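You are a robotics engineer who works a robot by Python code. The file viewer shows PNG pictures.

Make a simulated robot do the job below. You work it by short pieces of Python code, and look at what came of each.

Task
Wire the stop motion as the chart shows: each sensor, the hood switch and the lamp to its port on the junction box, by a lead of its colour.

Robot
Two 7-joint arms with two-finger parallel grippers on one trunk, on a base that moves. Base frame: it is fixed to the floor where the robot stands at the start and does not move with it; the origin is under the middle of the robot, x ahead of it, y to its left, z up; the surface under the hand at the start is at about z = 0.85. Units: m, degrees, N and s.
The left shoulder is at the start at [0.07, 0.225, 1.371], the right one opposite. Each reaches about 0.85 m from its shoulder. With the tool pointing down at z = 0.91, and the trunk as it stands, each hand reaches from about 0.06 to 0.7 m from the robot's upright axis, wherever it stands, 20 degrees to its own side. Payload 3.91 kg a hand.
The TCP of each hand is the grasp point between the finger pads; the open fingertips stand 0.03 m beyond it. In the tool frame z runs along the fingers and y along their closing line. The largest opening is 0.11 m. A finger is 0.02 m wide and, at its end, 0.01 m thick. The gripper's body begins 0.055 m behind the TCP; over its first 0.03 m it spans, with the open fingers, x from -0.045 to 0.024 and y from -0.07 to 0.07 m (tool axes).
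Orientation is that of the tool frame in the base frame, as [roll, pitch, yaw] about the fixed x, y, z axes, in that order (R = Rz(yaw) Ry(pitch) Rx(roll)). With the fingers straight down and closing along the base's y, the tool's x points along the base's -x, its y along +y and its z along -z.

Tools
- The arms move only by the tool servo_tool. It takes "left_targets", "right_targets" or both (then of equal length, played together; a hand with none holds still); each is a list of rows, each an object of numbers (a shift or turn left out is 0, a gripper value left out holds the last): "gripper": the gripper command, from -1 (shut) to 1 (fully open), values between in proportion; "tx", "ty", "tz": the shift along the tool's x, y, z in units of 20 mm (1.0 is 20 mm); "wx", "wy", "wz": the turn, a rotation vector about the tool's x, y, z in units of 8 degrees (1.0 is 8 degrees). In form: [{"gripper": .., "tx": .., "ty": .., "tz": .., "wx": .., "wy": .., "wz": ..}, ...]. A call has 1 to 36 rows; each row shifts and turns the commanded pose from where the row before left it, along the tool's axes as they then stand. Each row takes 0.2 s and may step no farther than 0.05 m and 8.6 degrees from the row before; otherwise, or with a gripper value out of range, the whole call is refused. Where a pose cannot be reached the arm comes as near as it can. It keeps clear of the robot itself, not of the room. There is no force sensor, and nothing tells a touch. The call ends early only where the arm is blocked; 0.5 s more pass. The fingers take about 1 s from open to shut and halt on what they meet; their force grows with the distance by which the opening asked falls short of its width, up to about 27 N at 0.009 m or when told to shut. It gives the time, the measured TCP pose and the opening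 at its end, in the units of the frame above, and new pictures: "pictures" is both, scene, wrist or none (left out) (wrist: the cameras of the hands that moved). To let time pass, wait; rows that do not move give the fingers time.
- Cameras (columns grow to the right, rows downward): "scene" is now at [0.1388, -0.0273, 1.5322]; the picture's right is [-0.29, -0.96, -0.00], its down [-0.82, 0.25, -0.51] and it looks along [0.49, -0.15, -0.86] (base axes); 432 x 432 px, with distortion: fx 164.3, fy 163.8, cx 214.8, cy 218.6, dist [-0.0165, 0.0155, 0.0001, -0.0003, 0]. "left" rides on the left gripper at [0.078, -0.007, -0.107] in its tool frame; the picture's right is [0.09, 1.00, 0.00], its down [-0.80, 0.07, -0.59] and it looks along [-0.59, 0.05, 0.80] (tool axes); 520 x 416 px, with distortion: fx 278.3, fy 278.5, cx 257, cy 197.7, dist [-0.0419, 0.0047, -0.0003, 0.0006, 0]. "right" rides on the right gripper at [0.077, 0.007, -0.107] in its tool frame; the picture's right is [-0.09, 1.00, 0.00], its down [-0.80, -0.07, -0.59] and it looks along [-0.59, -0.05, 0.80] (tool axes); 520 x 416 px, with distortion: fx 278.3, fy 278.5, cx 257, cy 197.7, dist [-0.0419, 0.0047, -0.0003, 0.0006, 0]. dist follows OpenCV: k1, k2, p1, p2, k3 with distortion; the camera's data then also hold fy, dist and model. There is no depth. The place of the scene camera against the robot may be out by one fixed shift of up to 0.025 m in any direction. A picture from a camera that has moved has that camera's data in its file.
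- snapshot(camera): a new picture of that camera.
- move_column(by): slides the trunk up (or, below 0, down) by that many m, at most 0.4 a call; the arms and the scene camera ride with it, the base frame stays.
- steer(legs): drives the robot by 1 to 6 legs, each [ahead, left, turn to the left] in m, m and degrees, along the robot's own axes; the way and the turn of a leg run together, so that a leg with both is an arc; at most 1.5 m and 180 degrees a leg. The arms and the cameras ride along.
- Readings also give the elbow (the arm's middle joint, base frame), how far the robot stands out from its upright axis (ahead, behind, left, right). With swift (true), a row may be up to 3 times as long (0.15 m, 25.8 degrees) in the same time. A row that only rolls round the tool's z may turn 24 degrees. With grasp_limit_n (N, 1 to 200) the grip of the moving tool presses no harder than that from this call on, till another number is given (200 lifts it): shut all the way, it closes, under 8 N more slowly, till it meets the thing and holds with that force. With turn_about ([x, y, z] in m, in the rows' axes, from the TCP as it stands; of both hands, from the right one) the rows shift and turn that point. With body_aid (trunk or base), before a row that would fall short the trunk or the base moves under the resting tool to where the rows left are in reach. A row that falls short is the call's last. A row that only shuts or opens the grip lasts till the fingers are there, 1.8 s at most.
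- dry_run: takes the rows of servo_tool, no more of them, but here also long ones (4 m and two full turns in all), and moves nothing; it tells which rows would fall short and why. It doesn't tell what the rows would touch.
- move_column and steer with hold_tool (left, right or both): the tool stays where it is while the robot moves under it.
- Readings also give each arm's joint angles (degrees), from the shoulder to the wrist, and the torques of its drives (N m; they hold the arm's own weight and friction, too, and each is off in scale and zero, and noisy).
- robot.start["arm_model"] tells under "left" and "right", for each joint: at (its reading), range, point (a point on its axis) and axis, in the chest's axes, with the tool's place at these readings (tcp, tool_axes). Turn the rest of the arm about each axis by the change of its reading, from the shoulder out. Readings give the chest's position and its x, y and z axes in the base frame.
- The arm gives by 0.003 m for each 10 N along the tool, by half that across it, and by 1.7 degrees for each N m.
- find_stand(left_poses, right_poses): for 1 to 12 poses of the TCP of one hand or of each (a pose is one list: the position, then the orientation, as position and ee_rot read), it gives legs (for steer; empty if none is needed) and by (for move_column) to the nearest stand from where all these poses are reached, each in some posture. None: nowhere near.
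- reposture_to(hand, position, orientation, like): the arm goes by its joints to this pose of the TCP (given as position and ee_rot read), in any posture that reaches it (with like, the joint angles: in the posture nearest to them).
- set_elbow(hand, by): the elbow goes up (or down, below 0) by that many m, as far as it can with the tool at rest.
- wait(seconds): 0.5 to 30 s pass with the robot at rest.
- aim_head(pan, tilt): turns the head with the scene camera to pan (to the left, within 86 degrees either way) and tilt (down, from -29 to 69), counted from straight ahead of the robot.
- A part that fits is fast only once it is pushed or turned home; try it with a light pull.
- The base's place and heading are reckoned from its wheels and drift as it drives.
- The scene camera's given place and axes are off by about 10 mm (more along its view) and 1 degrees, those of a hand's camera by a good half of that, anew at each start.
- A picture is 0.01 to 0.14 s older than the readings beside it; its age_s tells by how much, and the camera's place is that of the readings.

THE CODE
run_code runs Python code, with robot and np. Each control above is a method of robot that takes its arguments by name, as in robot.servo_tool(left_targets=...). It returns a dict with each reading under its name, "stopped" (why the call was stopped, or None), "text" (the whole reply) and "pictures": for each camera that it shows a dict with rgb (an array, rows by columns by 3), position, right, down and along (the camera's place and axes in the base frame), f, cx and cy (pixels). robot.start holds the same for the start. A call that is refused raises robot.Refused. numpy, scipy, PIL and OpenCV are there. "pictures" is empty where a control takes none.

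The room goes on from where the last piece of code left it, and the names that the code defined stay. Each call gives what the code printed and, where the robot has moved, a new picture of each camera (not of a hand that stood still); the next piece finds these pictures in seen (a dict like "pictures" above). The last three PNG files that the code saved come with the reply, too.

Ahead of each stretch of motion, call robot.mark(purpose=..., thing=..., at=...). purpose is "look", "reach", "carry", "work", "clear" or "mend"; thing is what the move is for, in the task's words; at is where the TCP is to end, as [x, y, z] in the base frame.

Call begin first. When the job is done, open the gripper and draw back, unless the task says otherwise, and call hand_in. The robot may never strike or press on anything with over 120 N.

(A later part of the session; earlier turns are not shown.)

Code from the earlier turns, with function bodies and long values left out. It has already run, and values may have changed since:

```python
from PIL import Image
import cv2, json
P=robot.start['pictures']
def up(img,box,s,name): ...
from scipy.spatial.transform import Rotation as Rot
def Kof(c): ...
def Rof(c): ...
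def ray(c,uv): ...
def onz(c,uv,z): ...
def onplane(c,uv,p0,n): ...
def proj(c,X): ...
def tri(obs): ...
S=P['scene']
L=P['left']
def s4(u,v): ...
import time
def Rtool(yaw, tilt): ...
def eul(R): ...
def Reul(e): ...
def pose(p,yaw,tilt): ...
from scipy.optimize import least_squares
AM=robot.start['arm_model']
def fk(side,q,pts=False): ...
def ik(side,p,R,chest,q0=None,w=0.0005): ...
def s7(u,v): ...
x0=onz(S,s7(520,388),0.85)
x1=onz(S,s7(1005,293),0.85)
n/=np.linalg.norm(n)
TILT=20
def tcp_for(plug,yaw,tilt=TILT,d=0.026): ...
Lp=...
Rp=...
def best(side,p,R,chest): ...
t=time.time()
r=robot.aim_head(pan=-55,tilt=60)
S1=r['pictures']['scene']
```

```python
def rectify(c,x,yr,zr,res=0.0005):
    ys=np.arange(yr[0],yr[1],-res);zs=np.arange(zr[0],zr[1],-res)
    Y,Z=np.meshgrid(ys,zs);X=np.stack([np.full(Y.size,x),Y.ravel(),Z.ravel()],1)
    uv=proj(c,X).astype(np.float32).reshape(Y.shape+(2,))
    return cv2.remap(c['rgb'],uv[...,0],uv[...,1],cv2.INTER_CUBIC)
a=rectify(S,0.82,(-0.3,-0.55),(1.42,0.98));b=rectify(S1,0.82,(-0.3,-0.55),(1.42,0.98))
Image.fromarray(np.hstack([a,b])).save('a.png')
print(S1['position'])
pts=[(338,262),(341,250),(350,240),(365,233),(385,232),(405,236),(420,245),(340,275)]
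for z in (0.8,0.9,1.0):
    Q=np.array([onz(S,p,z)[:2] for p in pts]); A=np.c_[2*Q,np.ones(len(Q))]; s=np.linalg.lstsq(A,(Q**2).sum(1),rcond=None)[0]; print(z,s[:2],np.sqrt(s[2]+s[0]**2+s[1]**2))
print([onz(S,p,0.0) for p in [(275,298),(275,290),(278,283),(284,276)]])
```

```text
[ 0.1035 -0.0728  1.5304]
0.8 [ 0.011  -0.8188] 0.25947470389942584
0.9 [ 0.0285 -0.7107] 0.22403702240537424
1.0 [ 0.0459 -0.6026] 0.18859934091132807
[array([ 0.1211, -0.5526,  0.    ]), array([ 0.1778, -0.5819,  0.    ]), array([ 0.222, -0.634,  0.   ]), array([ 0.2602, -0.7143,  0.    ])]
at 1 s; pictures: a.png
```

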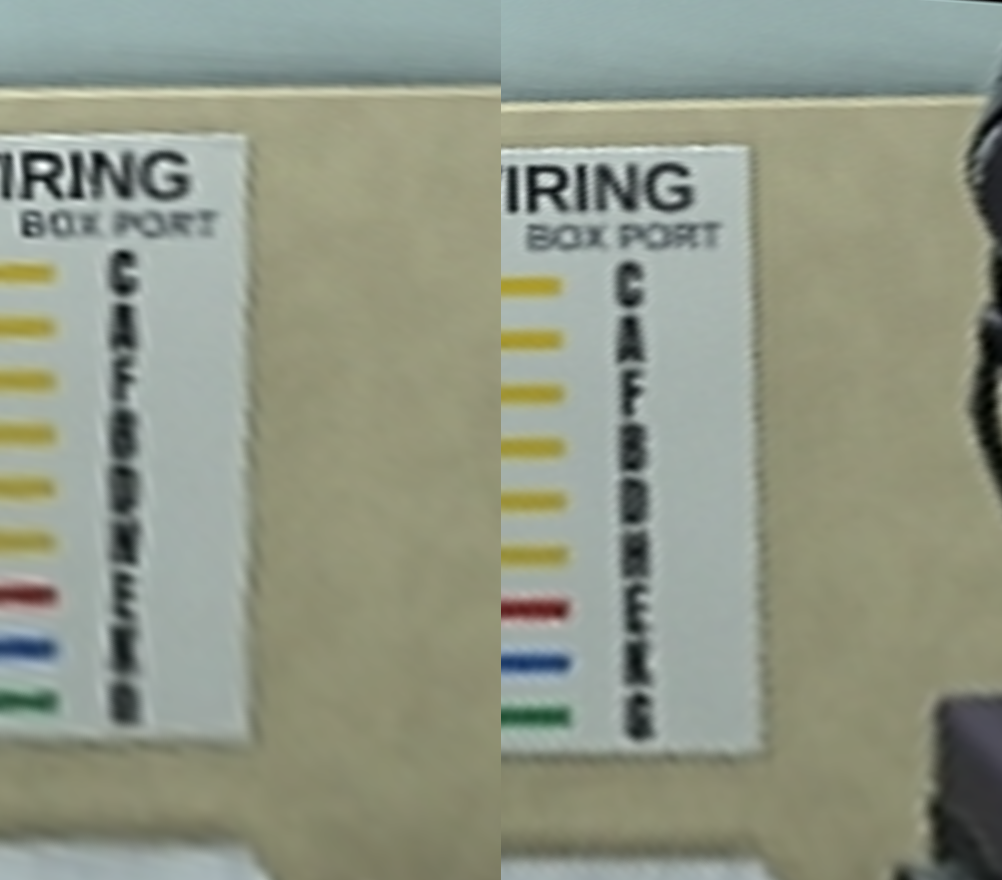

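```python
def fkJ(side,q):
    m=AM[side]; R=np.eye(3); t=np.zeros(3); ax=[];pt=[]
    for i in range(7):
        a=np.array(m['axis'][i]);a=a/np.linalg.norm(a);p=np.array(m['point'][i])
        ax.append(R@a);pt.append(R@p+t)
        Ri=cv2.Rodrigues(a*np.radians(q[i]-m['at'][i]))[0]
        t=R@(p-Ri@p)+t;R=R@Ri
    p=R@np.array(m['tcp'])+t;B=R@np.array(m['tool_axes']).T
    ax=np.array(ax);pt=np.array(pt)
    return p,B,np.vstack([np.cross(ax,p-pt).T,ax.T]),pt
def ik2(side,p,R,q0,n=80):
    rg=np.array(AM[side]['range']);q=np.array(q0,float)
    for it in range(n):
        a,B,J,pt=fkJ(side,q)
        e=np.r_[p-a,cv2.Rodrigues(R@B.T)[0][:,0]]
        Jp=J.T@np.linalg.inv(J@J.T+1e-5*np.eye(6))
        g=np.exp(-(q-rg[:,0])/8)-np.exp(-(rg[:,1]-q)/8)
        dq=np.degrees(Jp@e)+(np.eye(7)-Jp@J)@g*(15 if it<n-8 else 0)
        dq*=min(1,15/np.abs(dq).max()); q=np.clip(q+dq,rg[:,0],rg[:,1])
    return q,np.linalg.norm(e),np.min(np.minimum(q-rg[:,0],rg[:,1]-q)),pt[3]
Lp=[((0.688,0.26,0.905),0),((0.688,-0.2,0.905),0),((0.688,-0.36,0.905),0),((0.63,0.2,0.857),90),((0.46,0.256,0.857),90),((0.31,0.17,0.857),90),((0.336,0.087,0.857),90)]
Rp=[((0.688,-0.035,0.905),0),((0.688,-0.16,0.905),0),((0.688,-0.64,0.905),0),((0.62,-0.59,0.857),-90),((0.44,-0.41,0.857),-90),((0.3,-0.57,0.857),-90),((0.28,-0.48,0.857),-90)]
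for bx,by,h,dz in [(0.10,-0.15,-5,-0.03),(0.10,-0.15,-10,-0.03),(0.10,-0.12,0,-0.03)]:
    print(bx,by,h,dz); Rb=Rot.from_euler('z',h,degrees=True).as_matrix(); ch=np.array([bx+0.003,by,1.3717+dz])
    for side,PP in(('left',Lp),('right',Rp)):
        for pl,yaw in PP:
            p,R=tcp_for(pl,yaw); o=[]
            for q0 in ([20,20,0,80,0,-80,30],[10,110,0,90,-60,0,100]):
                q,e,m,el=ik2(side,Rb.T@(p-ch),Rb.T@R,q0); o.append('%s m=%.0f e=%.3f'%(np.round(q).astype(int),m,e))
            print('  ',side,pl[:2],yaw,*o)
# gripper body in the tool frame
def camtool(side):
    c=dict(P[side]); p=np.array(robot.start[side+'_position']); R=Reul(robot.start[side+'_ee_rot'])
    c['position']=R.T@(c['position']-p)
    for k in('right','down','along'): c[k]=R.T@c[k]
    return c
cl=camtool('left');cr=camtool('right')
print(cl['position'],cl['right'],cl['down'],cl['along']);print(cr['position'],cr['right'],cr['down'],cr['along'])
print([onz(cl,uv,-0.055) for uv in[(47,252),(0,310),(500,277)]])
print([onz(cl,uv,0.03) for uv in[(154,146),(139,145),(158,176),(367,163),(380,162),(358,190)]])
print([onz(cr,uv,0.03) for uv in[(154,149),(140,149),(163,177),(371,132),(385,130),(366,163)]])
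```

```text
0.1 -0.15 -5 -0.03
   left (0.688, 0.26) 0 [ 18   7  37  81 -36 -81   3] m=30 e=0.000 [-66 136   8  83 -11   7 139] m=0 e=0.030
   left (0.688, -0.2) 0 [ 27  -3 -35  73  -4 -82  44] m=20 e=0.000 [-66 147  56  90 -52 -14 172] m=0 e=0.576
   left (0.688, -0.36) 0 [ 52 -23 -46  28 -17 -67  71] m=0 e=0.050 [-66 147  69  86 -67 -18 172] m=0 e=0.746
code8:20: RuntimeWarning: divide by zero encountered in scalar divide
  dq*=min(1,15/np.abs(dq).max()); q=np.clip(q+dq,rg[:,0],rg[:,1])
   left (0.63, 0.2) 90 [ 13  20 -12  79  33 -94  69] m=21 e=0.000 [-66 141  54  83 -80 -15 172] m=0 e=0.994
   left (0.46, 0.256) 90 [-23  20   5 110  33 -91  64] m=24 e=0.000 [-18  12  26 108 -52 -92 125] m=23 e=0.000
   left (0.31, 0.17) 90 [-47  40 -21 130  57 -85  81] m=14 e=0.000 [-52  26   9 131 -42 -84 150] m=13 e=0.000
   left (0.336, 0.087) 90 [-23  48 -44 128  37 -97 116] m=16 e=0.000 [-37  30 -14 129 -24 -96 148] m=15 e=0.000
   right (0.688, -0.035) 0 [ 45 -19 -49  43 -25 -71  71] m=4 e=0.000 [-66 147  66  91 -61 -19 172] m=0 e=0.791
   right (0.688, -0.16) 0 [ 29  -6 -36  70 -11 -79  43] m=17 e=0.000 [-66 147  54  90 -47 -13 170] m=0 e=0.668
   right (0.688, -0.64) 0 [ 31  14  27  60 -35 -75  -1] m=37 e=0.000 [-66 145  10  67  -6  19 138] m=0 e=0.209
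   right (0.62, -0.59) -90 [ 22  16 -11  68  28 -87  61] m=28 e=0.000 [-66 142  57  76 -75 -16 172] m=0 e=0.793
   right (0.44, -0.41) -90 [  -3   30  -38  111   27 -102   99] m=13 e=0.000 [-66 147  52 110 -84 -14 172] m=0 e=1.350
   right (0.3, -0.57) -90 [-43  13   6 125  36 -80  54] m=19 e=0.000 [-40  19  24 123 -59 -79 137] m=21 e=0.000
   right (0.28, -0.48) -90 [-41  45 -26 130  49 -85  85] m=14 e=0.000 [-46  31   2 130 -41 -85 147] m=14 e=0.000
0.1 -0.15 -10 -0.03
   left (0.688, 0.26) 0 [ 16   7  46  84 -37 -82   1] m=30 e=0.000 [ 19  67 -28  80 -58 -21  90] m=26 e=0.000
   left (0.688, -0.2) 0 [ 24   1 -32  79  -1 -83  42] m=24 e=0.000 [-66 147  53  90 -51 -13 172] m=0 e=0.489
   left (0.688, -0.36) 0 [ 47 -17 -45  40 -20 -73  75] m=6 e=0.000 [-66 147  67  85 -66 -17 172] m=0 e=0.683
   left (0.63, 0.2) 90 [  7  22  -6  84  33 -95  69] m=20 e=0.000 [-66 133  52  87 -77 -17 172] m=0 e=1.004
   left (0.46, 0.256) 90 [-27  16  12 112  34 -90  61] m=25 e=0.000 [-21   9  33 110 -55 -91 127] m=24 e=0.000
   left (0.31, 0.17) 90 [-53  32 -15 131  63 -80  72] m=13 e=0.000 [-58  26  13 132 -41 -80 154] m=8 e=0.000
   left (0.336, 0.087) 90 [-29  50 -41 130  43 -95 115] m=14 e=0.000 [-44  31 -10 131 -21 -94 149] m=13 e=0.000
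   right (0.688, -0.035) 0 [ 48 -23 -50  34 -22 -67  67] m=0 e=0.077 [-66 147  68  93 -63 -20 172] m=0 e=0.857
   right (0.688, -0.16) 0 [ 33 -10 -39  63 -17 -77  48] m=13 e=0.000 [-66 147  56  91 -48 -14 169] m=0 e=0.748
   right (0.688, -0.64) 0 [ 35  13  19  54 -33 -72   0] m=36 e=0.000 [-66 147  16  64  -9  21 136] m=0 e=0.273
   right (0.62, -0.59) -90 [ 27  12 -16  62  27 -85  63] m=30 e=0.000 [-66 147  60  73 -77 -16 172] m=0 e=0.765
   right (0.44, -0.41) -90 [   2   28  -43  107   26 -102   98] m=13 e=0.000 [-66 147  55 109 -84 -15 172] m=0 e=1.249
   right (0.3, -0.57) -90 [-38  20   0 123  34 -83  59] m=21 e=0.000 [-35  19  18 121 -54 -83 130] m=23 e=0.000
   right (0.28, -0.48) -90 [-34  46 -30 129  41 -88  89] m=15 e=0.000 [-39  30  -2 128 -43 -88 144] m=16 e=0.000
0.1 -0.12 0 -0.03
   left (0.688, 0.26) 0 [ 19   6  25  80 -33 -80   7] m=29 e=0.000 [-66 145  14  82 -14   7 143] m=0 e=0.102
   left (0.688, -0.2) 0 [ 35 -10 -41  61 -12 -78  54] m=13 e=0.000 [-66 147  61  90 -56 -16 172] m=0 e=0.691
   left (0.688, -0.36) 0 [ 57 -23 -51  16 -25 -63  80] m=0 e=0.365 [-66 147  72  88 -71 -19 172] m=0 e=0.827
   left (0.63, 0.2) 90 [ 19  16 -23  75  34 -95  73] m=20 e=0.000 [-66 147  58  80 -83 -14 172] m=0 e=0.968
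   left (0.46, 0.256) 90 [-16  26  -9 109  33 -94  73] m=21 e=0.000 [-14  14  13 108 -46 -95 127] m=20 e=0.000
   left (0.31, 0.17) 90 [-32  49 -36 130  43 -91 102] m=14 e=0.000 [-43  29  -4 130 -35 -90 147] m=14 e=0.000
   left (0.336, 0.087) 90 [ -11   44  -54  125   27 -102  124] m=13 e=0.000 [ -25   31  -28  125  -20 -101  148] m=14 e=0.000
   right (0.688, -0.035) 0 [ 35 -10 -42  60 -13 -78  55] m=13 e=0.000 [-66 147  61  90 -56 -16 172] m=0 e=0.693
   right (0.688, -0.16) 0 [ 22   0 -28  79  -8 -81  36] m=23 e=0.000 [-66 147  49  90 -44 -11 168] m=0 e=0.530
   right (0.688, -0.64) 0 [ 29  18  37  59 -36 -75  -4] m=40 e=0.000 [-66 137   5  66  -2  21 137] m=0 e=0.182
   right (0.62, -0.59) -90 [ 17  19   0  70  27 -86  58] m=29 e=0.000 [-66 132  52  78 -69 -16 172] m=0 e=0.719
   right (0.44, -0.41) -90 [-13  32 -27 114  32 -99  92] m=16 e=0.000 [ -17   15   -2  113  -39 -100  135] m=15 e=0.000
   right (0.3, -0.57) -90 [-41  -3  24 124  25 -77  46] m=20 e=0.000 [  50   93 -105  123  -47  -43  172] m=0 e=0.523
   right (0.28, -0.48) -90 [-51  23  -8 130  58 -77  57] m=14 e=0.000 [-54  29  14 130 -47 -78 150] m=12 e=0.000
[ 0.0769 -0.0056 -0.1078] [0.0872 0.9962 0.0034] [-0.8017  0.0723 -0.5934] [-0.5913  0.0491  0.805 ]
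[ 0.077   0.0057 -0.1078] [-0.0867  0.9963  0.001 ] [-0.8026 -0.0694 -0.5924] [-0.5902 -0.0522  0.8056]
[array([ 0.0136, -0.0604, -0.055 ]), array([-0.0201, -0.09  , -0.055 ]), array([ 0.0144,  0.0752, -0.055 ])]
[array([ 0.0055, -0.0563,  0.03  ]), array([ 0.0054, -0.0644,  0.03  ]), array([-0.0138, -0.0564,  0.03  ]), array([0.0055, 0.0627, 0.03  ]), array([0.0068, 0.0698, 0.03  ]), array([-0.0131,  0.0631,  0.03  ])]
[array([ 0.0139, -0.0567,  0.03  ]), array([ 0.0146, -0.0644,  0.03  ]), array([-0.0042, -0.0569,  0.03  ]), array([0.0137, 0.0603, 0.03  ]), array([0.0143, 0.0676, 0.03  ]), array([-0.005 ,  0.0603,  0.03  ])]
at 1 s; pictures: none, as the robot has not moved
```

```python
p=np.array([0.53,-0.29,1.21]);R=Rtool(0,50)
q,e,m,el=ik2('right',p-np.array(r['chest position']),R,[20,20,0,80,0,-80,0]);print(q,e,m,el)
robot.mark(purpose="look",thing="wiring chart",at=list(map(float,p)))
r=robot.reposture_to(hand='right',position=list(map(float,p)),orientation=list(map(float,eul(R))),like=list(map(float,q)))
print(r['text'])
c=robot.snapshot(camera='right'); print(c.keys())
C0=c['pictures']['right']
im=Image.fromarray(C0['rgb'][:270][::-1,::-1]);im.resize((1300,675),Image.LANCZOS).save('a.png')
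```

```text
[ 11.816   -6.296    7.9421 128.5149  27.5082 -90.0459 -37.5719] 2.0770370905276122e-16 15.485075610302431 [ 0.1477 -0.1937 -0.2874]
time_s: 4.9
left_position: [0.2902, 0.1014, 0.9986]
left_ee_rot: [179.8, 0.0, -180.0]
left_gripper_width: 0.1101
left_joint angles: [-22.0, 5.6, -23.1, 132.3, -10.8, -110.2, 33.6]
left_joint torques: [2.11, -2.09, -0.17, 8.12, 0.0, -0.05, 0.04]
left_elbow: [-0.0261, 0.2459, 1.0891]
right_position: [0.5303, -0.2902, 1.2089]
right_ee_rot: [-180.0, 49.8, 179.8]
right_gripper_width: 0.11
right_joint angles: [31.2, 65.8, -17.2, 125.8, -72.6, -40.2, 119.2]
right_joint torques: [7.07, 6.41, 4.92, 2.54, 1.25, -0.56, 0.02]
right_elbow: [0.1511, -0.4951, 1.271]
trunk travel left (down, up): [-0.866, 0.074]
robot x, y, heading: [-0.0032, -0.0006, -0.1]
stands out: [0.56, 0.265, 0.312, 0.578]
chest position: [0.0027, -0.0011, 1.3714]
chest axes: [[1.0, 0.0, -0.0023], [0.0, 1.0, 0.0013], [0.0023, -0.0013, 1.0]]
head pan, tilt: [-55.1, 60.1]
dict_keys(['stopped', 'text', 'taken', 'pictures'])
at 5 s; pictures: scene, right, a.png
```

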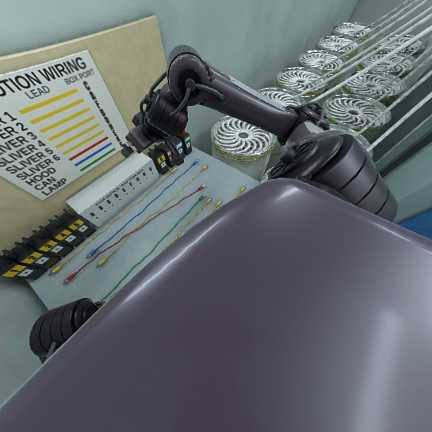

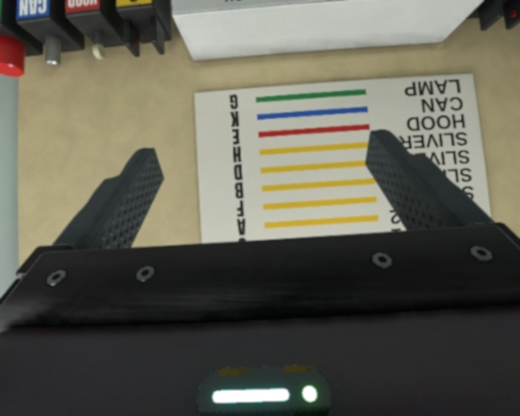

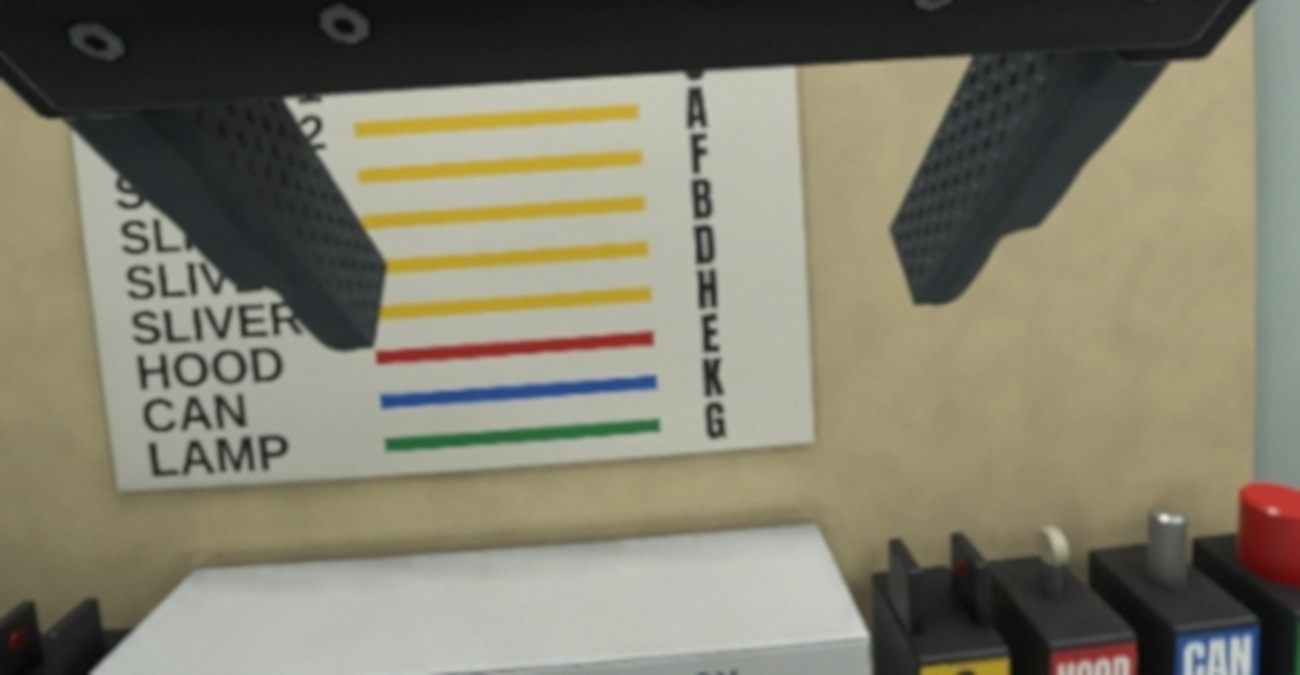

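```python
S2=seen['scene']
up(S2['rgb'],(200,0,432,232),5,'a.png')
for z in (0.85,0.9): print([onz(S2,uv,z) for uv in [(244,135),(276,103),(301,79),(358,111),(375,83)]], onz(S,(364,179),z))
d1=ray(S2,(268,123));d2=ray(S2,(310,108));print(d1,d2,np.cross(d1,d2)/np.linalg.norm(np.cross(d1,d2)))
d1=ray(S,(395,181));d2=ray(S,(431,183));print(d1,d2,np.cross(d1,d2)/np.linalg.norm(np.cross(d1,d2)))
d1=ray(S2,(372,148));d2=ray(S2,(431,106));print(d1,d2,np.cross(d1,d2)/np.linalg.norm(np.cross(d1,d2)))
d1=ray(S2,(340,72));d2=ray(S2,(420,2));print(d1,d2,np.cross(d1,d2)/np.linalg.norm(np.cross(d1,d2)))
```

```text
[array([ 0.5384, -1.043 ,  0.85  ]), array([ 0.5383, -1.5605,  0.85  ]), array([ 0.529, -2.093,  0.85 ]), array([-0.0271, -1.7994,  0.85  ]), array([-0.0436, -2.3503,  0.85  ])] [ 0.5391 -1.0321  0.85  ]
[array([ 0.5064, -0.9717,  0.9   ]), array([ 0.5063, -1.4511,  0.9   ]), array([ 0.4977, -1.9445,  0.9   ]), array([-0.0175, -1.6725,  0.9   ]), array([-0.0328, -2.1829,  0.9   ])] [ 0.5097 -0.9584  0.9   ]
[ 0.2563 -0.8399 -0.4784] [ 0.1073 -0.9122 -0.3955] [-0.5653  0.2712 -0.779 ]
[ 0.2444 -0.8346 -0.4936] [ 0.1797 -0.873  -0.4534] [-0.6157  0.2597 -0.744 ]
[-0.1976 -0.8709 -0.45  ] [-0.2458 -0.92   -0.3052] [-0.9274  0.3148 -0.2021]
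[ 0.0683 -0.9587 -0.276 ] [-0.0286 -0.991  -0.1311] [-0.8372  0.0954 -0.5385]
at 5 s; pictures: a.png
```

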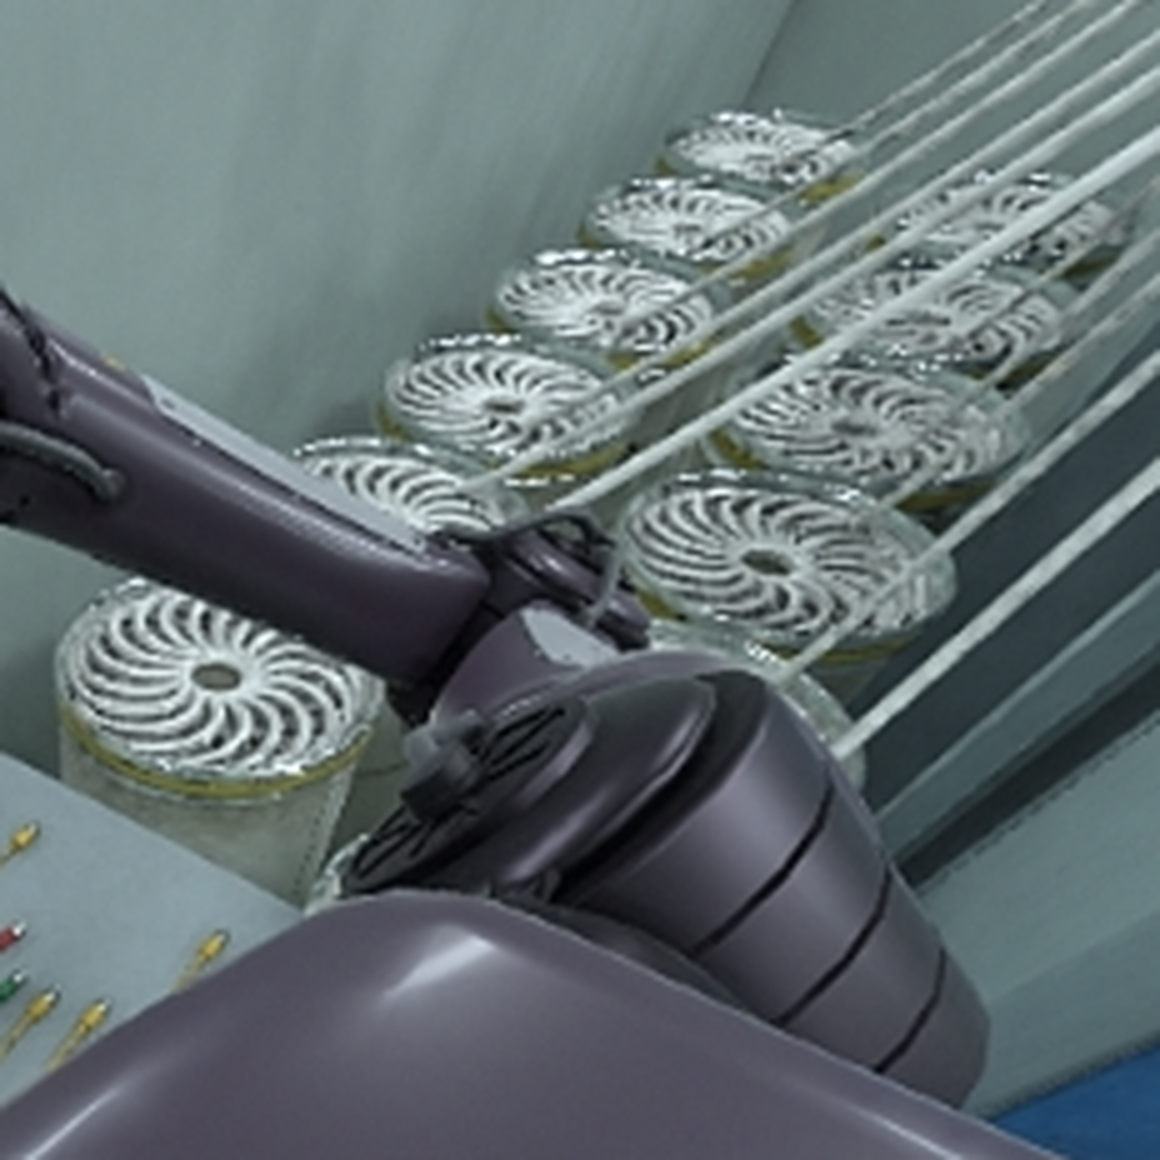

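```python
robot.mark(purpose="reach",thing="stand before the junction box",at=[0.57,-0.535,1.16])
r=robot.steer(legs=[[0.129,-0.127,-12]])
print(r['text'])
if not r['stopped']:
    r=robot.move_column(by=-0.045)
    r=robot.aim_head(pan=10,tilt=52)
    print(r['text'])
    S3=r['pictures']['scene']
    up(S3['rgb'],(50,90,390,330),4,'a.png')
```

```text
time_s: 7.0
left_position: [0.4204, -0.1026, 0.9989]
left_ee_rot: [179.9, -0.2, 167.9]
left_gripper_width: 0.1101
left_joint angles: [-22.1, 5.6, -23.1, 132.4, -10.8, -110.2, 33.6]
left_joint torques: [1.79, -1.67, 0.25, 8.07, 0.05, 0.04, -0.04]
left_elbow: [0.1409, 0.1045, 1.0878]
right_position: [0.5719, -0.5369, 1.2093]
right_ee_rot: [180.0, 50.0, 167.6]
right_gripper_width: 0.11
right_joint angles: [31.3, 65.9, -17.2, 125.9, -72.8, -40.2, 119.4]
right_joint torques: [7.21, 5.85, 5.09, 2.1, 1.24, -0.61, 0.01]
right_elbow: [0.1629, -0.6598, 1.2715]
trunk travel left (down, up): [-0.866, 0.074]
robot x, y, heading: [0.115, -0.1397, -12.2]
stands out: [0.56, 0.265, 0.312, 0.579]
chest position: [0.1177, -0.1443, 1.3707]
chest axes: [[0.9777, -0.21, -0.0028], [0.21, 0.9777, 0.002], [0.0024, -0.0025, 1.0]]
head pan, tilt: [-55.1, 60.1]
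time_s: 9.9
left_position: [0.4195, -0.1018, 0.9552]
left_ee_rot: [179.9, -0.2, 167.9]
left_gripper_width: 0.1101
left_joint angles: [-22.1, 5.6, -23.1, 132.1, -10.8, -110.0, 33.6]
left_joint torques: [2.15, -2.03, -0.04, 7.83, 0.02, -0.02, 0.0]
left_elbow: [0.1454, 0.1076, 1.04]
right_position: [0.572, -0.5351, 1.1652]
right_ee_rot: [-179.9, 50.0, 167.7]
right_gripper_width: 0.11
right_joint angles: [30.8, 66.1, -17.1, 125.9, -72.3, -40.2, 119.0]
right_joint torques: [6.94, 6.63, 4.95, 2.1, 1.31, -0.48, -0.01]
right_elbow: [0.1582, -0.6587, 1.2298]
trunk travel left (down, up): [-0.821, 0.119]
robot x, y, heading: [0.1149, -0.1395, -12.2]
stands out: [0.56, 0.265, 0.313, 0.578]
chest position: [0.1173, -0.1426, 1.3281]
chest axes: [[0.9777, -0.2099, -0.0023], [0.2099, 0.9777, 0.0013], [0.002, -0.0017, 1.0]]
head pan, tilt: [10.0, 51.9]
at 10 s; pictures: scene, right, left, a.png
```

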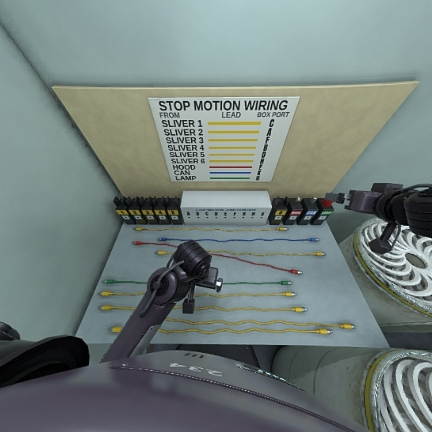

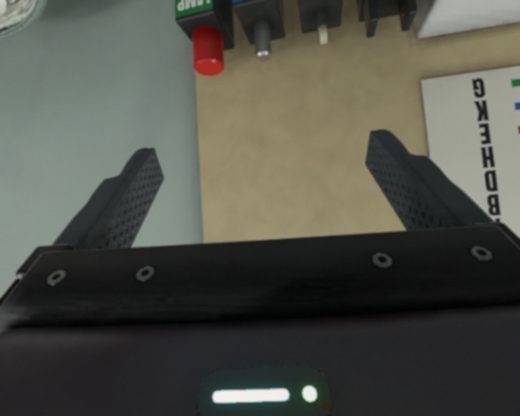

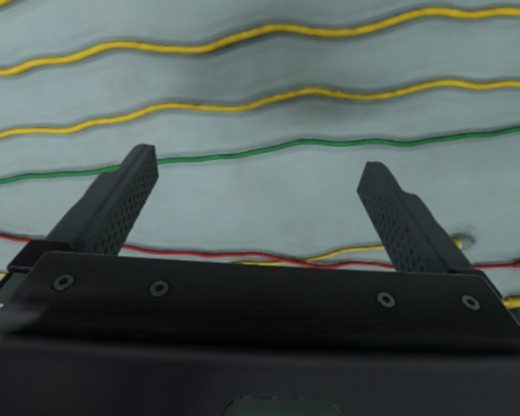

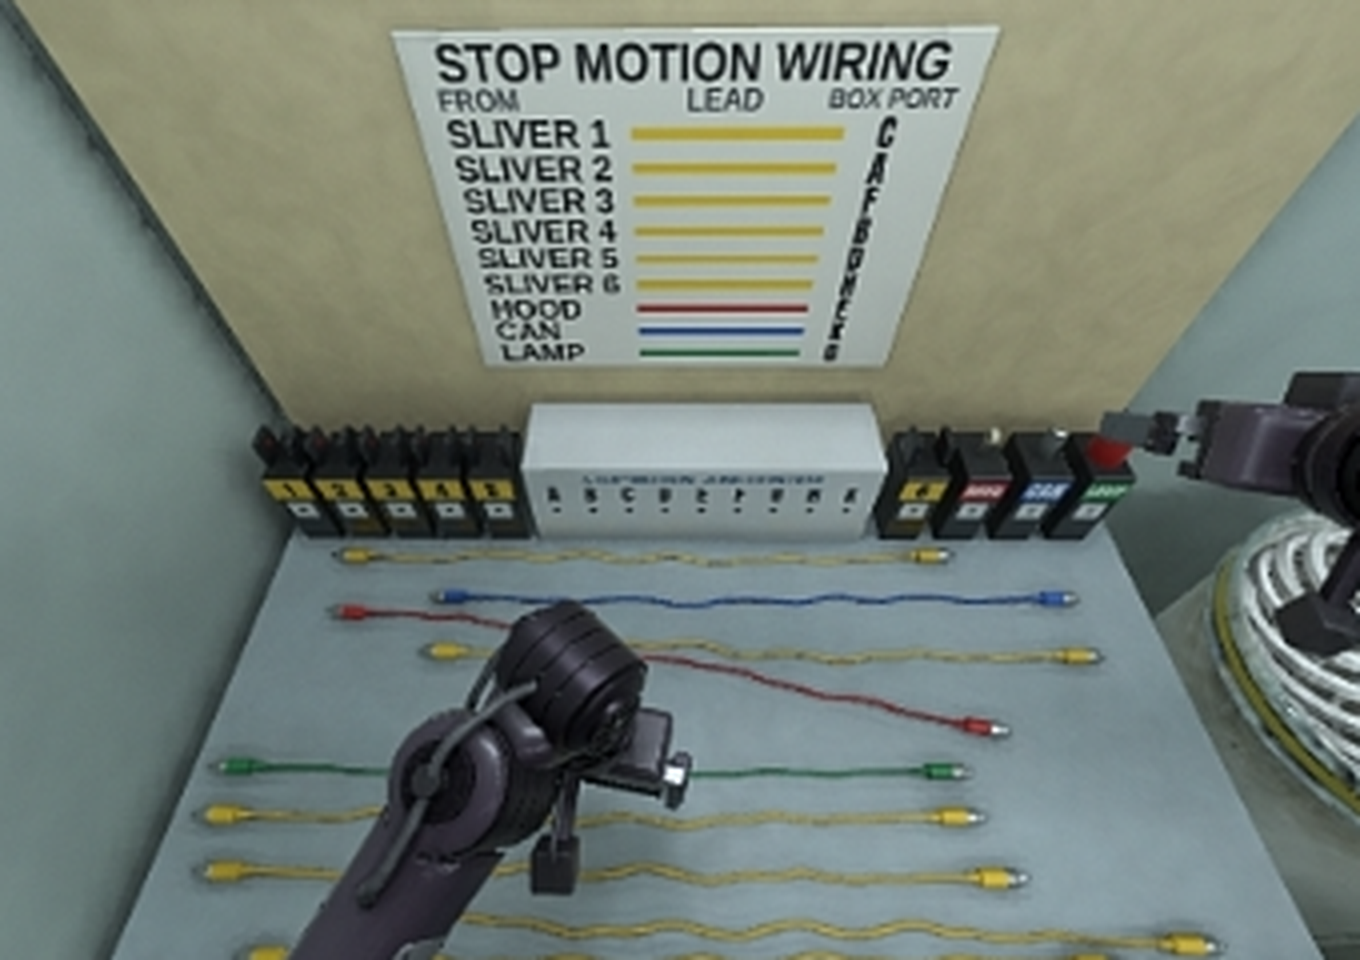

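```python
from scipy.spatial.transform import Slerp
ST={'r':r}
GRIP={'left':1.0,'right':1.0}
LOG=[]   # hand pictures with poses
def cur(side,r=None):
    r=r or ST['r']; return np.array(r[side+'_position'],float),Reul(r[side+'_ee_rot'])
def g_of(w): return float(np.clip(w/0.055-1,-1,1))
def path(start,wps,vmax=0.035,wmax=7.5,n=None,smooth=True):
    # wps: list of (p,R); returns list of poses, one per row, eased at both ends, corners rounded
    Ps=[start[0]]+[np.array(w[0],float) for w in wps]; Rs=[start[1]]+[w[1] for w in wps]
    cost=[max(np.linalg.norm(Ps[i+1]-Ps[i])/vmax,np.degrees(np.linalg.norm(cv2.Rodrigues(Rs[i].T@Rs[i+1])[0]))/wmax,1e-3) for i in range(len(wps))]
    s=np.r_[0,np.cumsum(cost)]; tot=s[-1]
    need=int(np.ceil(tot+(1.0 if tot>1.5 else 0)))
    if n is None: n=max(need,1)
    v=np.ones(n)
    if n>=3: v[0]=0.55;v[-1]=0.45
    if n>=need+2 and n>=6: v[0]=0.35;v[1]=0.75;v[-2]=0.7;v[-1]=0.3
    u=np.cumsum(v)/v.sum()*tot; u[-1]=tot; u=np.clip(u,0,tot)
    sl=Slerp(s,Rot.from_matrix(Rs)); Ps=np.array(Ps)
    return [(np.array([np.interp(t,s,Ps[:,k]) for k in range(3)]),sl(t).as_matrix()) for t in u]
def torows(start,poses,grips=None):
    p,R=start;rows=[]
    for i,(p2,R2) in enumerate(poses):
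        t=R.T@(p2-p)/0.02; w=np.degrees(cv2.Rodrigues(R.T@R2)[0][:,0])/8
        row=dict(tx=float(t[0]),ty=float(t[1]),tz=float(t[2]),wx=float(w[0]),wy=float(w[1]),wz=float(w[2]))
        if grips is not None and grips[i] is not None: row['gripper']=float(grips[i])
        rows.append(row);p,R=p2,R2
    return rows
def plan(L=None,R=None,gl=None,gr=None,vmax=0.035,wmax=7.5):
    W={'left':L,'right':R};G={'left':gl,'right':gr}
    n=max(len(path(cur(s),W[s],vmax,wmax)) for s in W if W[s]); kw={}
    for s in W:
        if W[s]:
            ps=path(cur(s),W[s],vmax,wmax,n)
            kw[s+'_targets']=torows(cur(s),ps,None if G[s] is None else [G[s]]*n)
    return kw
def dry(kw):
    d=robot.dry_run(**kw); print('DRY',d['text']); return d
def show(r):
    print('t',r['time_s'],'stopped',r['stopped'])
    for s in('left','right'): print(' ',s,r[s+'_position'],r[s+'_ee_rot'],'w',r[s+'_gripper_width'],'q',r[s+'_joint angles'],'el',r[s+'_elbow'])
def grab(side):
    c=robot.snapshot(camera=side)['pictures'][side]; c=dict(c); c['side']=side; c['tp'],c['tR']=cur(side); c['w']=ST['r'][side+'_gripper_width']; c['stand']=STAND; c['q']=ST['r'][side+'_joint angles'];c['id']=len(LOG); LOG.append(c); return c
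STAND=1
def run(kw,pics=True,**extra):
    r=robot.servo_tool(**kw,**extra); ST['r']=r; show(r)
    if r['stopped']: print(r['text'])
    out={}
    if pics:
        for s in('left','right'):
            if s+'_targets' in kw: out[s]=grab(s); print('  pic',s,out[s]['id'])
    return out
def view(cs,name='a.png',s=2.5,box=(0,0,520,270)):
    ims=[cv2.resize(c['rgb'][box[1]:box[3],box[0]:box[2]],None,fx=s,fy=s,interpolation=cv2.INTER_CUBIC) for c in cs]
    Image.fromarray(np.vstack(ims)).save(name)
a=grab('left');b=grab('right')
for c in (a,b): print(c['tR'].T@(c['position']-c['tp']),c['tR'].T@c['along'],c['tR'].T@c['right'])
def s43(u,v): return (50+u/4-0.375,90+v/4-0.375)
for nm,uv in dict(y1L=(356,554),y1R=(930,555),bL=(453,596),bR=(1053,599),rL=(352,611),rR=(980,727),y2L=(445,651),y2R=(1080,656)).items(): print(nm,onz(S3,s43(*uv),0.857))
for nm,uv in dict(s2=(358,537),s6=(905,538),lamp=(1068,539),box=(700,536)).items(): print(nm,onz(S3,s43(*uv),0.85))
kw=plan(L=[((0.53,0.06,1.02),Rtool(0,15))],R=[((0.56,-0.47,1.04),Rtool(0,20))])
d=dry(kw);print(d.keys())
print(onz(L,(325,30),0.05))
```

```text
[ 0.0761 -0.0077 -0.1066] [-0.5928  0.0532  0.8036] [ 0.0885  0.9961 -0.0007]
[ 0.0761  0.0058 -0.1083] [-0.59   -0.0511  0.8057] [-0.0883  0.996  -0.0014]
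y1L [0.7237 0.1903 0.857 ]
y1R [ 0.6968 -0.4916  0.857 ]
bL [0.6611 0.0654 0.857 ]
bR [ 0.6316 -0.6137  0.857 ]
rL [0.6455 0.1755 0.857 ]
rR [ 0.4892 -0.4817  0.857 ]
y2L [0.5925 0.0632 0.857 ]
y2R [ 0.5612 -0.6141  0.857 ]
s2 [0.7542 0.198  0.85  ]
s6 [ 0.7277 -0.4719  0.85  ]
lamp [ 0.7187 -0.6714  0.85  ]
box [ 0.7401 -0.2214  0.85  ]
DRY left hand would fall short: row 2, 3, 4, 5, 6, 7 (row 2: the arm would meet the robot's body; short by 0.033 m and 3.0 degrees; another posture of the arm reaches the last pose; with body_aid the robot looks for a place from which the rows are in reach)
dict_keys(['stopped', 'text', 'left hand would fall short', 'pictures'])
[0.2842 0.3272 0.05  ]
at 10 s; pictures: scene
```

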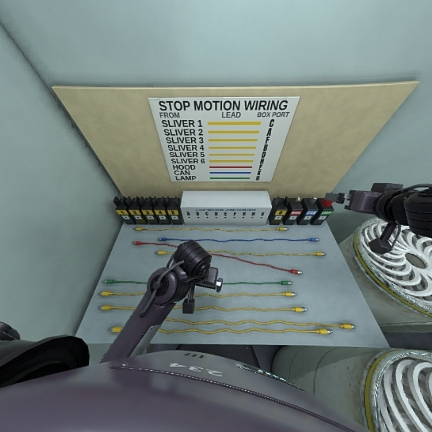

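```python
def dq(side,wps,label=''):
    try:
        kw=plan(**{side[0].upper():wps},vmax=0.045,wmax=8.2)
        rows=kw[side+'_targets']
        if len(rows)>36:
            kw=plan(**{side[0].upper():wps},vmax=0.1,wmax=20); rows=kw[side+'_targets']
        d=robot.dry_run(**kw); print(label,len(rows),d['text'])
    except robot.Refused as e: print(label,'refused',e)
dq('left',[((0.53,0.06,1.02),Rtool(0,0))],'no tilt')
dq('left',[((0.53,0.06,0.96),Rtool(0,15))],'level')
dq('left',[((0.42,0.06,0.98),Rtool(0,0)),((0.53,0.10,1.02),Rtool(0,15))],'left first')
dq('left',[((0.53,-0.1,0.96),Rtool(-12,0)),((0.56,0.06,1.02),Rtool(0,15))],'fwd first')
dq('left',[((0.55,0.12,1.0),Rtool(20,15))],'yaw')
dq('left',[((0.42,-0.1,1.02),Rtool(-12,0)),((0.53,0.06,1.02),Rtool(0,15))],'up first')
dq('right',[((0.56,-0.47,1.04),Rtool(0,20)),((0.68,-0.44,0.89),Rtool(0,30)),((0.63,-0.46,0.885),Rtool(-90,20)),((0.68,-0.44,0.93),Rtool(0,20))],'right')
dq('right',[((0.56,-0.47,1.04),Rtool(0,20)),((0.68,-0.16,0.93),Rtool(0,20))],'right D')
dq('right',[((0.56,-0.47,1.04),Rtool(0,20)),((0.68,-0.64,0.93),Rtool(0,20))],'right lamp')
```

```text
no tilt 6 left hand would fall short: row 1, 2, 3, 4, 5, 6 (row 1: the arm would meet the robot's body; short by 0.016 m and 1.0 degrees; another posture of the arm reaches the last pose; with body_aid the robot looks for a place from which the rows are in reach)
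level 6 left hand would fall short: row 3, 4, 5, 6 (row 3: the arm would meet the robot's body; short by 0.036 m and 4.0 degrees; another posture of the arm reaches the last pose; with body_aid the robot looks for a place from which the rows are in reach)
left first 8 left hand would fall short: row 1, 2, 3, 4, 5, 6, 7 (row 1: the arm would meet the robot's body; short by 0.008 m and 1.0 degrees; another posture of the arm reaches the last pose; with body_aid the robot looks for a place from which the rows are in reach)
fwd first 8 left hand would fall short: row 1, 2, 3, 4, 5, 6, 7, 8 (row 1: the arm would meet the robot's body; short by 0.011 m and 0.0 degrees; another posture of the arm reaches the last pose; with body_aid the robot looks for a place from which the rows are in reach)
yaw 7 left hand would fall short: row 3, 4, 5, 6, 7 (row 3: the arm would meet the robot's body; short by 0.032 m and 4.0 degrees; another posture of the arm reaches the last pose; with body_aid the robot looks for a place from which the rows are in reach)
up first 7 left hand would fall short: row 1, 2, 3, 4, 5, 6, 7 (row 1: the arm would meet the robot's body; short by 0.011 m and 0.0 degrees; another posture of the arm reaches the last pose; with body_aid the robot looks for a place from which the rows are in reach)
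right 32 every row is in reach
right D 13 every row is in reach
right lamp 11 every row is in reach
at 10 s; pictures: scene
```

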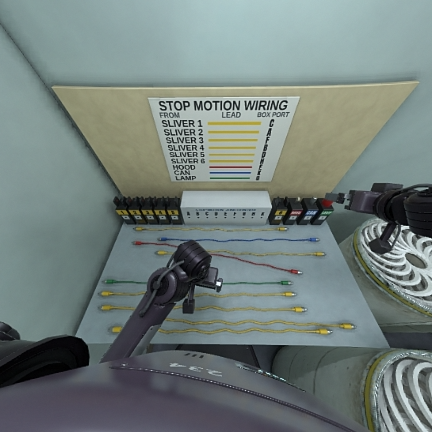

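```python
robot.mark(purpose="reach",thing="left plug of the rear yellow lead",at=[0.53,0.06,1.02])
r=robot.set_elbow(hand='left',by=0.035);ST['r']=r;show(r)
dq('left',[((0.53,0.06,1.02),Rtool(0,15))],'in')
dq('left',[((0.53,0.06,1.02),Rtool(0,15)),((0.68,0.18,0.89),Rtool(0,30)),((0.63,0.2,0.885),Rtool(90,20)),((0.6,-0.05,0.96),Rtool(20,20)),((0.68,-0.32,0.93),Rtool(0,20))],'H')
dq('left',[((0.53,0.06,1.02),Rtool(0,15)),((0.6,-0.05,0.96),Rtool(20,20)),((0.68,-0.365,0.93),Rtool(0,20))],'K')
```

```text
t 10.6 stopped None
  left [0.4202, -0.1029, 0.9557] [179.9, -0.2, 167.9] w 0.1101 q [-22.7, 3.6, -21.5, 132.2, -14.8, -110.3, 35.1] el [0.1339, 0.0947, 1.0408]
  right [0.5721, -0.5351, 1.1655] [-179.9, 50.0, 167.6] w 0.11 q [31.1, 66.0, -17.1, 125.9, -72.6, -40.1, 119.2] el [0.1586, -0.6565, 1.2261]
in 6 left hand would fall short: row 2, 3, 4, 5, 6 (row 2: the arm would meet the robot's body; short by 0.041 m and 4.0 degrees; another posture of the arm reaches the last pose; with body_aid the robot looks for a place from which the rows are in reach)
H 17 left hand would fall short: row 1, 2, 3, 4, 5, 6 (row 1: the arm would meet the robot's body; short by 0.031 m and 2.0 degrees; another posture of the arm reaches the last pose; with body_aid the robot looks for a place from which the rows are in reach)
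K 17 left hand would fall short: row 2, 3, 4, 5, 12, 13, 14, 15, 16, 17 (row 2: the arm would meet the robot's body; short by 0.041 m and 4.0 degrees; another posture of the arm reaches the last pose; with body_aid the robot looks for a place from which the rows are in reach)
at 11 s; pictures: scene
```

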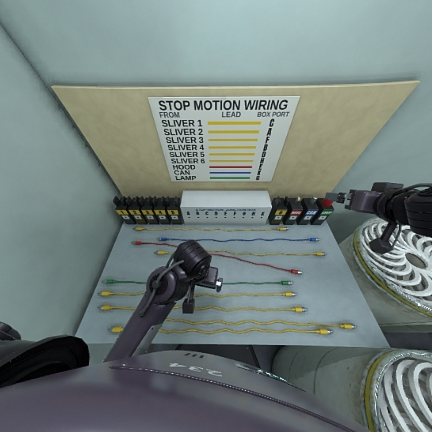

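```python
def chestT(r=None):
    r=r or ST['r']; return np.array(r['chest position']),np.array(r['chest axes']).T
def ik_el(side,p,R,q0,ely):
    cp,cR=chestT(); pl=cR.T@(np.array(p)-cp); Rl=cR.T@R; rg=np.array(AM[side]['range'])
    def f(q):
        a,B,J,pt=fkJ(side,q)
        return np.r_[(a-pl)*100,cv2.Rodrigues(B@Rl.T)[0][:,0]*20,(abs(pt[3][1])-ely)*5]
    s=least_squares(f,np.clip(q0,rg[:,0]+1,rg[:,1]-1),bounds=(rg[:,0],rg[:,1]))
    a,B,J,pt=fkJ(side,s.x)
    return s.x,np.linalg.norm(s.fun[:6]),pt[3],cR@pt[3]+cp
for p,R in [((0.55,-0.03,1.02),Rtool(0,15)),((0.68,0.18,0.89),Rtool(0,30)),((0.63,0.2,0.885),Rtool(90,20)),((0.68,-0.365,0.93),Rtool(0,20)),((0.68,-0.32,0.93),Rtool(0,20))]:
    print(p)
    for ely in (0.15,0.2,0.26,0.32,0.38,0.45):
        q,e,el,ew=ik_el('left',p,R,[10,25,-25,100,0,-90,30],ely);print('  ',ely,np.round(q),round(e,3),el,ew)
up(S3['rgb'],(0,0,216,380),3,'a.png')
print([onplane(S3,uv,(0.83,0,0),(1,0,0)) for uv in[(51,87),(120,195),(0,20),(30,60)]])
print([onz(S3,uv,0.85) for uv in[(77,335),(122,226),(390,346),(326,224)]])
print([onz(L,uv,0.0) for uv in[(321,0),(313,60),(331,0),(319,70)]],[onz(L,uv,0.08) for uv in[(331,0),(319,70)]])
```

```text
(0.55, -0.03, 1.02)
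   0.15 [  -7.  -15.    8.  130.  -43. -111.   39.] 0.0 [ 0.0529  0.15   -0.2903] [ 0.2005 -0.0068  1.0367]
   0.2 [  -9.   -5.    0.  131.  -24. -109.   32.] 0.0 [ 0.0421  0.2    -0.2984] [0.2004 0.0444 1.0287]
   0.26 [  -8.    7.   -9.  132.   -0. -108.   22.] 0.0 [ 0.0435  0.2601 -0.2978] [0.2145 0.1029 1.0293]
   0.32 [  -5.   19.  -19.  131.   25. -109.   12.] 0.0 [ 0.0636  0.32   -0.2857] [0.2467 0.1571 1.0415]
   0.38 [   5.   33.  -34.  129.   54. -113.    1.] 0.0 [ 0.1083  0.38   -0.2551] [0.303  0.2064 1.0721]
   0.45 [  11.   38.  -42.  129.   65. -115.   -2.] 0.041 [ 0.1301  0.3996 -0.2374] [0.3285 0.221  1.0897]
(0.68, 0.18, 0.89)
   0.15 [ 13. -17.  46.  99.  11. -70. -48.] 0.0 [ 0.1451  0.1501 -0.2799] [ 0.2907 -0.0261  1.0469]
   0.2 [  4.  -7.  40.  98. -17. -69. -12.] 0.0 [ 0.1034  0.2    -0.2971] [0.2603 0.0315 1.0298]
   0.26 [ -1.   4.  34.  97. -36. -65.  17.] 0.0 [ 0.0774  0.26   -0.2985] [0.2475 0.0956 1.0286]
   0.32 [ -5.  17.  26.  96. -45. -59.  38.] 0.0 [ 0.0602  0.32   -0.2856] [0.2434 0.1579 1.0416]
   0.38 [ -8.  30.  17.  95. -48. -51.  55.] 0.0 [ 0.051  0.38  -0.258] [0.247  0.2184 1.0693]
   0.45 [ -9.  48.   2.  96. -45. -41.  74.] 0.0 [ 0.0563  0.4499 -0.201 ] [0.267  0.2855 1.1264]
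(0.63, 0.2, 0.885)
   0.15 [  14.   11.   29.   81.  -84. -106.  155.] 0.079 [ 0.1525  0.2948 -0.2798] [0.3283 0.1139 1.0471]
   0.2 [  13.   11.   29.   81.  -84. -106.  155.] 0.052 [ 0.1523  0.2954 -0.2797] [0.3283 0.1145 1.0472]
   0.26 [  13.   12.   28.   81.  -84. -106.  155.] 0.02 [ 0.152   0.2961 -0.2796] [0.3281 0.1152 1.0473]
   0.32 [  2.  17.  16.  92. -30. -98. 115.] 0.0 [ 0.096   0.3201 -0.2842] [0.2783 0.1504 1.043 ]
   0.38 [  12.   31.  -21.   81.   84. -105.   32.] 0.003 [ 0.1405  0.3743 -0.2511] [0.3333 0.1941 1.076 ]
   0.45 [  12.   31.  -22.   81.   84. -106.   32.] 0.037 [ 0.1405  0.375  -0.2507] [0.3335 0.1947 1.0764]
(0.68, -0.365, 0.93)
   0.15 [ 49. -14. -45.  44. -34. -75.  90.] 0.005 [ 0.2915  0.1379 -0.1786] [ 0.4315 -0.0689  1.1478]
   0.2 [ 49. -14. -45.  44. -34. -75.  90.] 0.023 [ 0.2915  0.1382 -0.1787] [ 0.4316 -0.0686  1.1477]
   0.26 [ 49. -14. -45.  44. -34. -75.  90.] 0.046 [ 0.2915  0.1385 -0.1788] [ 0.4316 -0.0683  1.1476]
   0.32 [ 49. -14. -46.  44. -34. -75.  90.] 0.068 [ 0.2915  0.1389 -0.179 ] [ 0.4317 -0.068   1.1474]
   0.38 [ 49. -14. -46.  45. -34. -75.  90.] 0.09 [ 0.2916  0.1392 -0.1791] [ 0.4318 -0.0677  1.1473]
   0.45 [ 48. -14. -46.  45. -34. -75.  91.] 0.116 [ 0.2916  0.1396 -0.1793] [ 0.4319 -0.0673  1.1471]
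(0.68, -0.32, 0.93)
   0.15 [ 34. -12. -42.  61.  18. -82.  36.] 0.0 [ 0.2416  0.15   -0.232 ] [ 0.3851 -0.0465  1.0945]
   0.2 [ 52.  -7. -51.  50. -59. -69. 116.] 0.009 [ 0.3078  0.177  -0.1723] [ 0.4556 -0.0342  1.1541]
   0.26 [ 52.  -6. -51.  50. -60. -69. 116.] 0.033 [ 0.3084  0.1773 -0.1716] [ 0.4563 -0.0339  1.1548]
   0.32 [ 52.  -6. -52.  50. -60. -68. 117.] 0.057 [ 0.309   0.1777 -0.1709] [ 0.4569 -0.0337  1.1556]
   0.38 [ 52.  -6. -52.  50. -60. -68. 117.] 0.082 [ 0.3096  0.1781 -0.1701] [ 0.4576 -0.0334  1.1563]
   0.45 [ 53.  -6. -52.  50. -61. -68. 118.] 0.11 [ 0.3103  0.1786 -0.1692] [ 0.4584 -0.0331  1.1572]
[array([0.83  , 0.2574, 1.3675]), array([0.83  , 0.2587, 0.9748]), array([0.83  , 0.2655, 1.4664]), array([0.83  , 0.2631, 1.4149])]
[array([0.3128, 0.2866, 0.85  ]), array([0.7444, 0.2784, 0.85  ]), array([ 0.253, -0.697,  0.85 ]), array([ 0.7192, -0.7184,  0.85  ])]
[array([0.2032, 0.3059, 0.    ]), array([0.3865, 0.3159, 0.    ]), array([0.1999, 0.3387, 0.    ]), array([0.4183, 0.345 , 0.    ])] [array([0.2009, 0.3211, 0.08  ]), array([0.4034, 0.327 , 0.08  ])]
at 11 s; pictures: a.png
```

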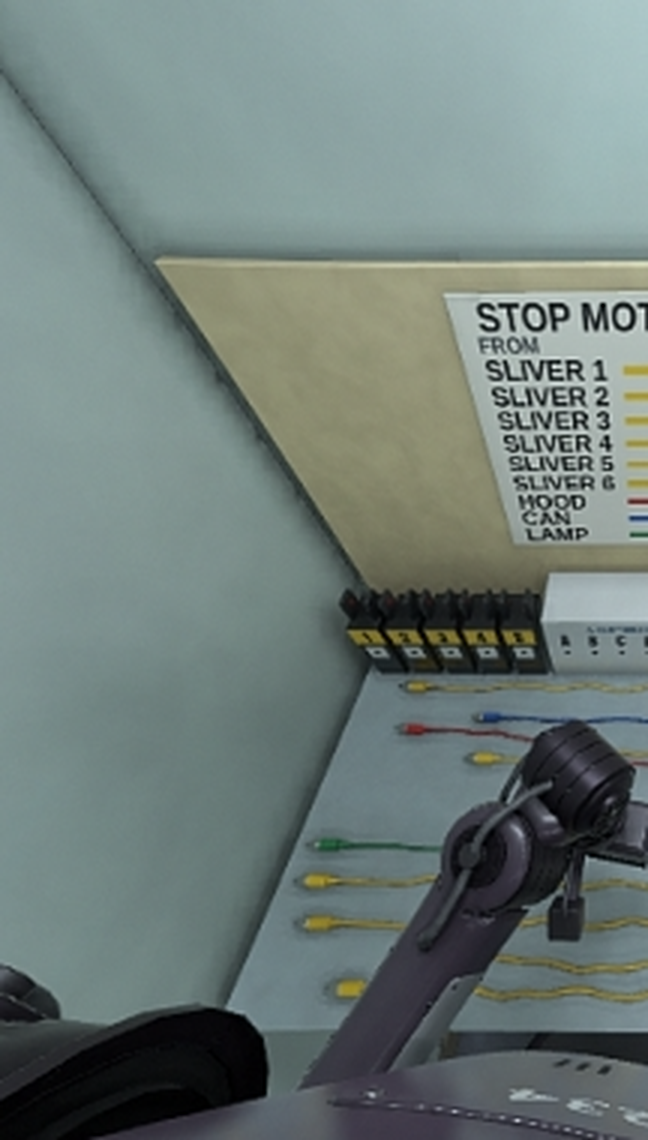

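```python
p=np.array([0.57,0.0,1.0]);R=Rtool(0,15)
q,e,el,ew=ik_el('left',p,R,[10,25,-25,100,0,-90,30],0.33);print(q,e,ew)
robot.mark(purpose="reach",thing="left plug of the rear yellow lead",at=list(map(float,p)))
r=robot.reposture_to(hand='left',position=list(map(float,p)),orientation=list(map(float,eul(R))),like=list(map(float,q)));ST['r']=r;show(r)
a=grab('left');view([a])
dq('left',[((0.68,0.18,0.89),Rtool(0,30)),((0.63,0.2,0.885),Rtool(90,20)),((0.6,-0.05,0.96),Rtool(20,20)),((0.68,-0.32,0.93),Rtool(0,20))],'H')
dq('left',[((0.6,-0.05,0.96),Rtool(20,20)),((0.68,-0.365,0.93),Rtool(0,20))],'K')
```

```text
[  -4.2194   21.3677  -17.5506  126.5525   40.1122 -106.4789   -3.3522] 2.23187276139171e-12 [0.2507 0.1665 1.045 ]
Traceback (most recent call last):
  File "code16", line 5, in <module>
    r=robot.reposture_to(hand='left',position=list(map(float,p)),orientation=list(map(float,eul(R))),like=list(map(float,q)));ST['r']=r;show(r)
Refused: it found no way there; nothing moved
at 11 s; pictures: scene
```

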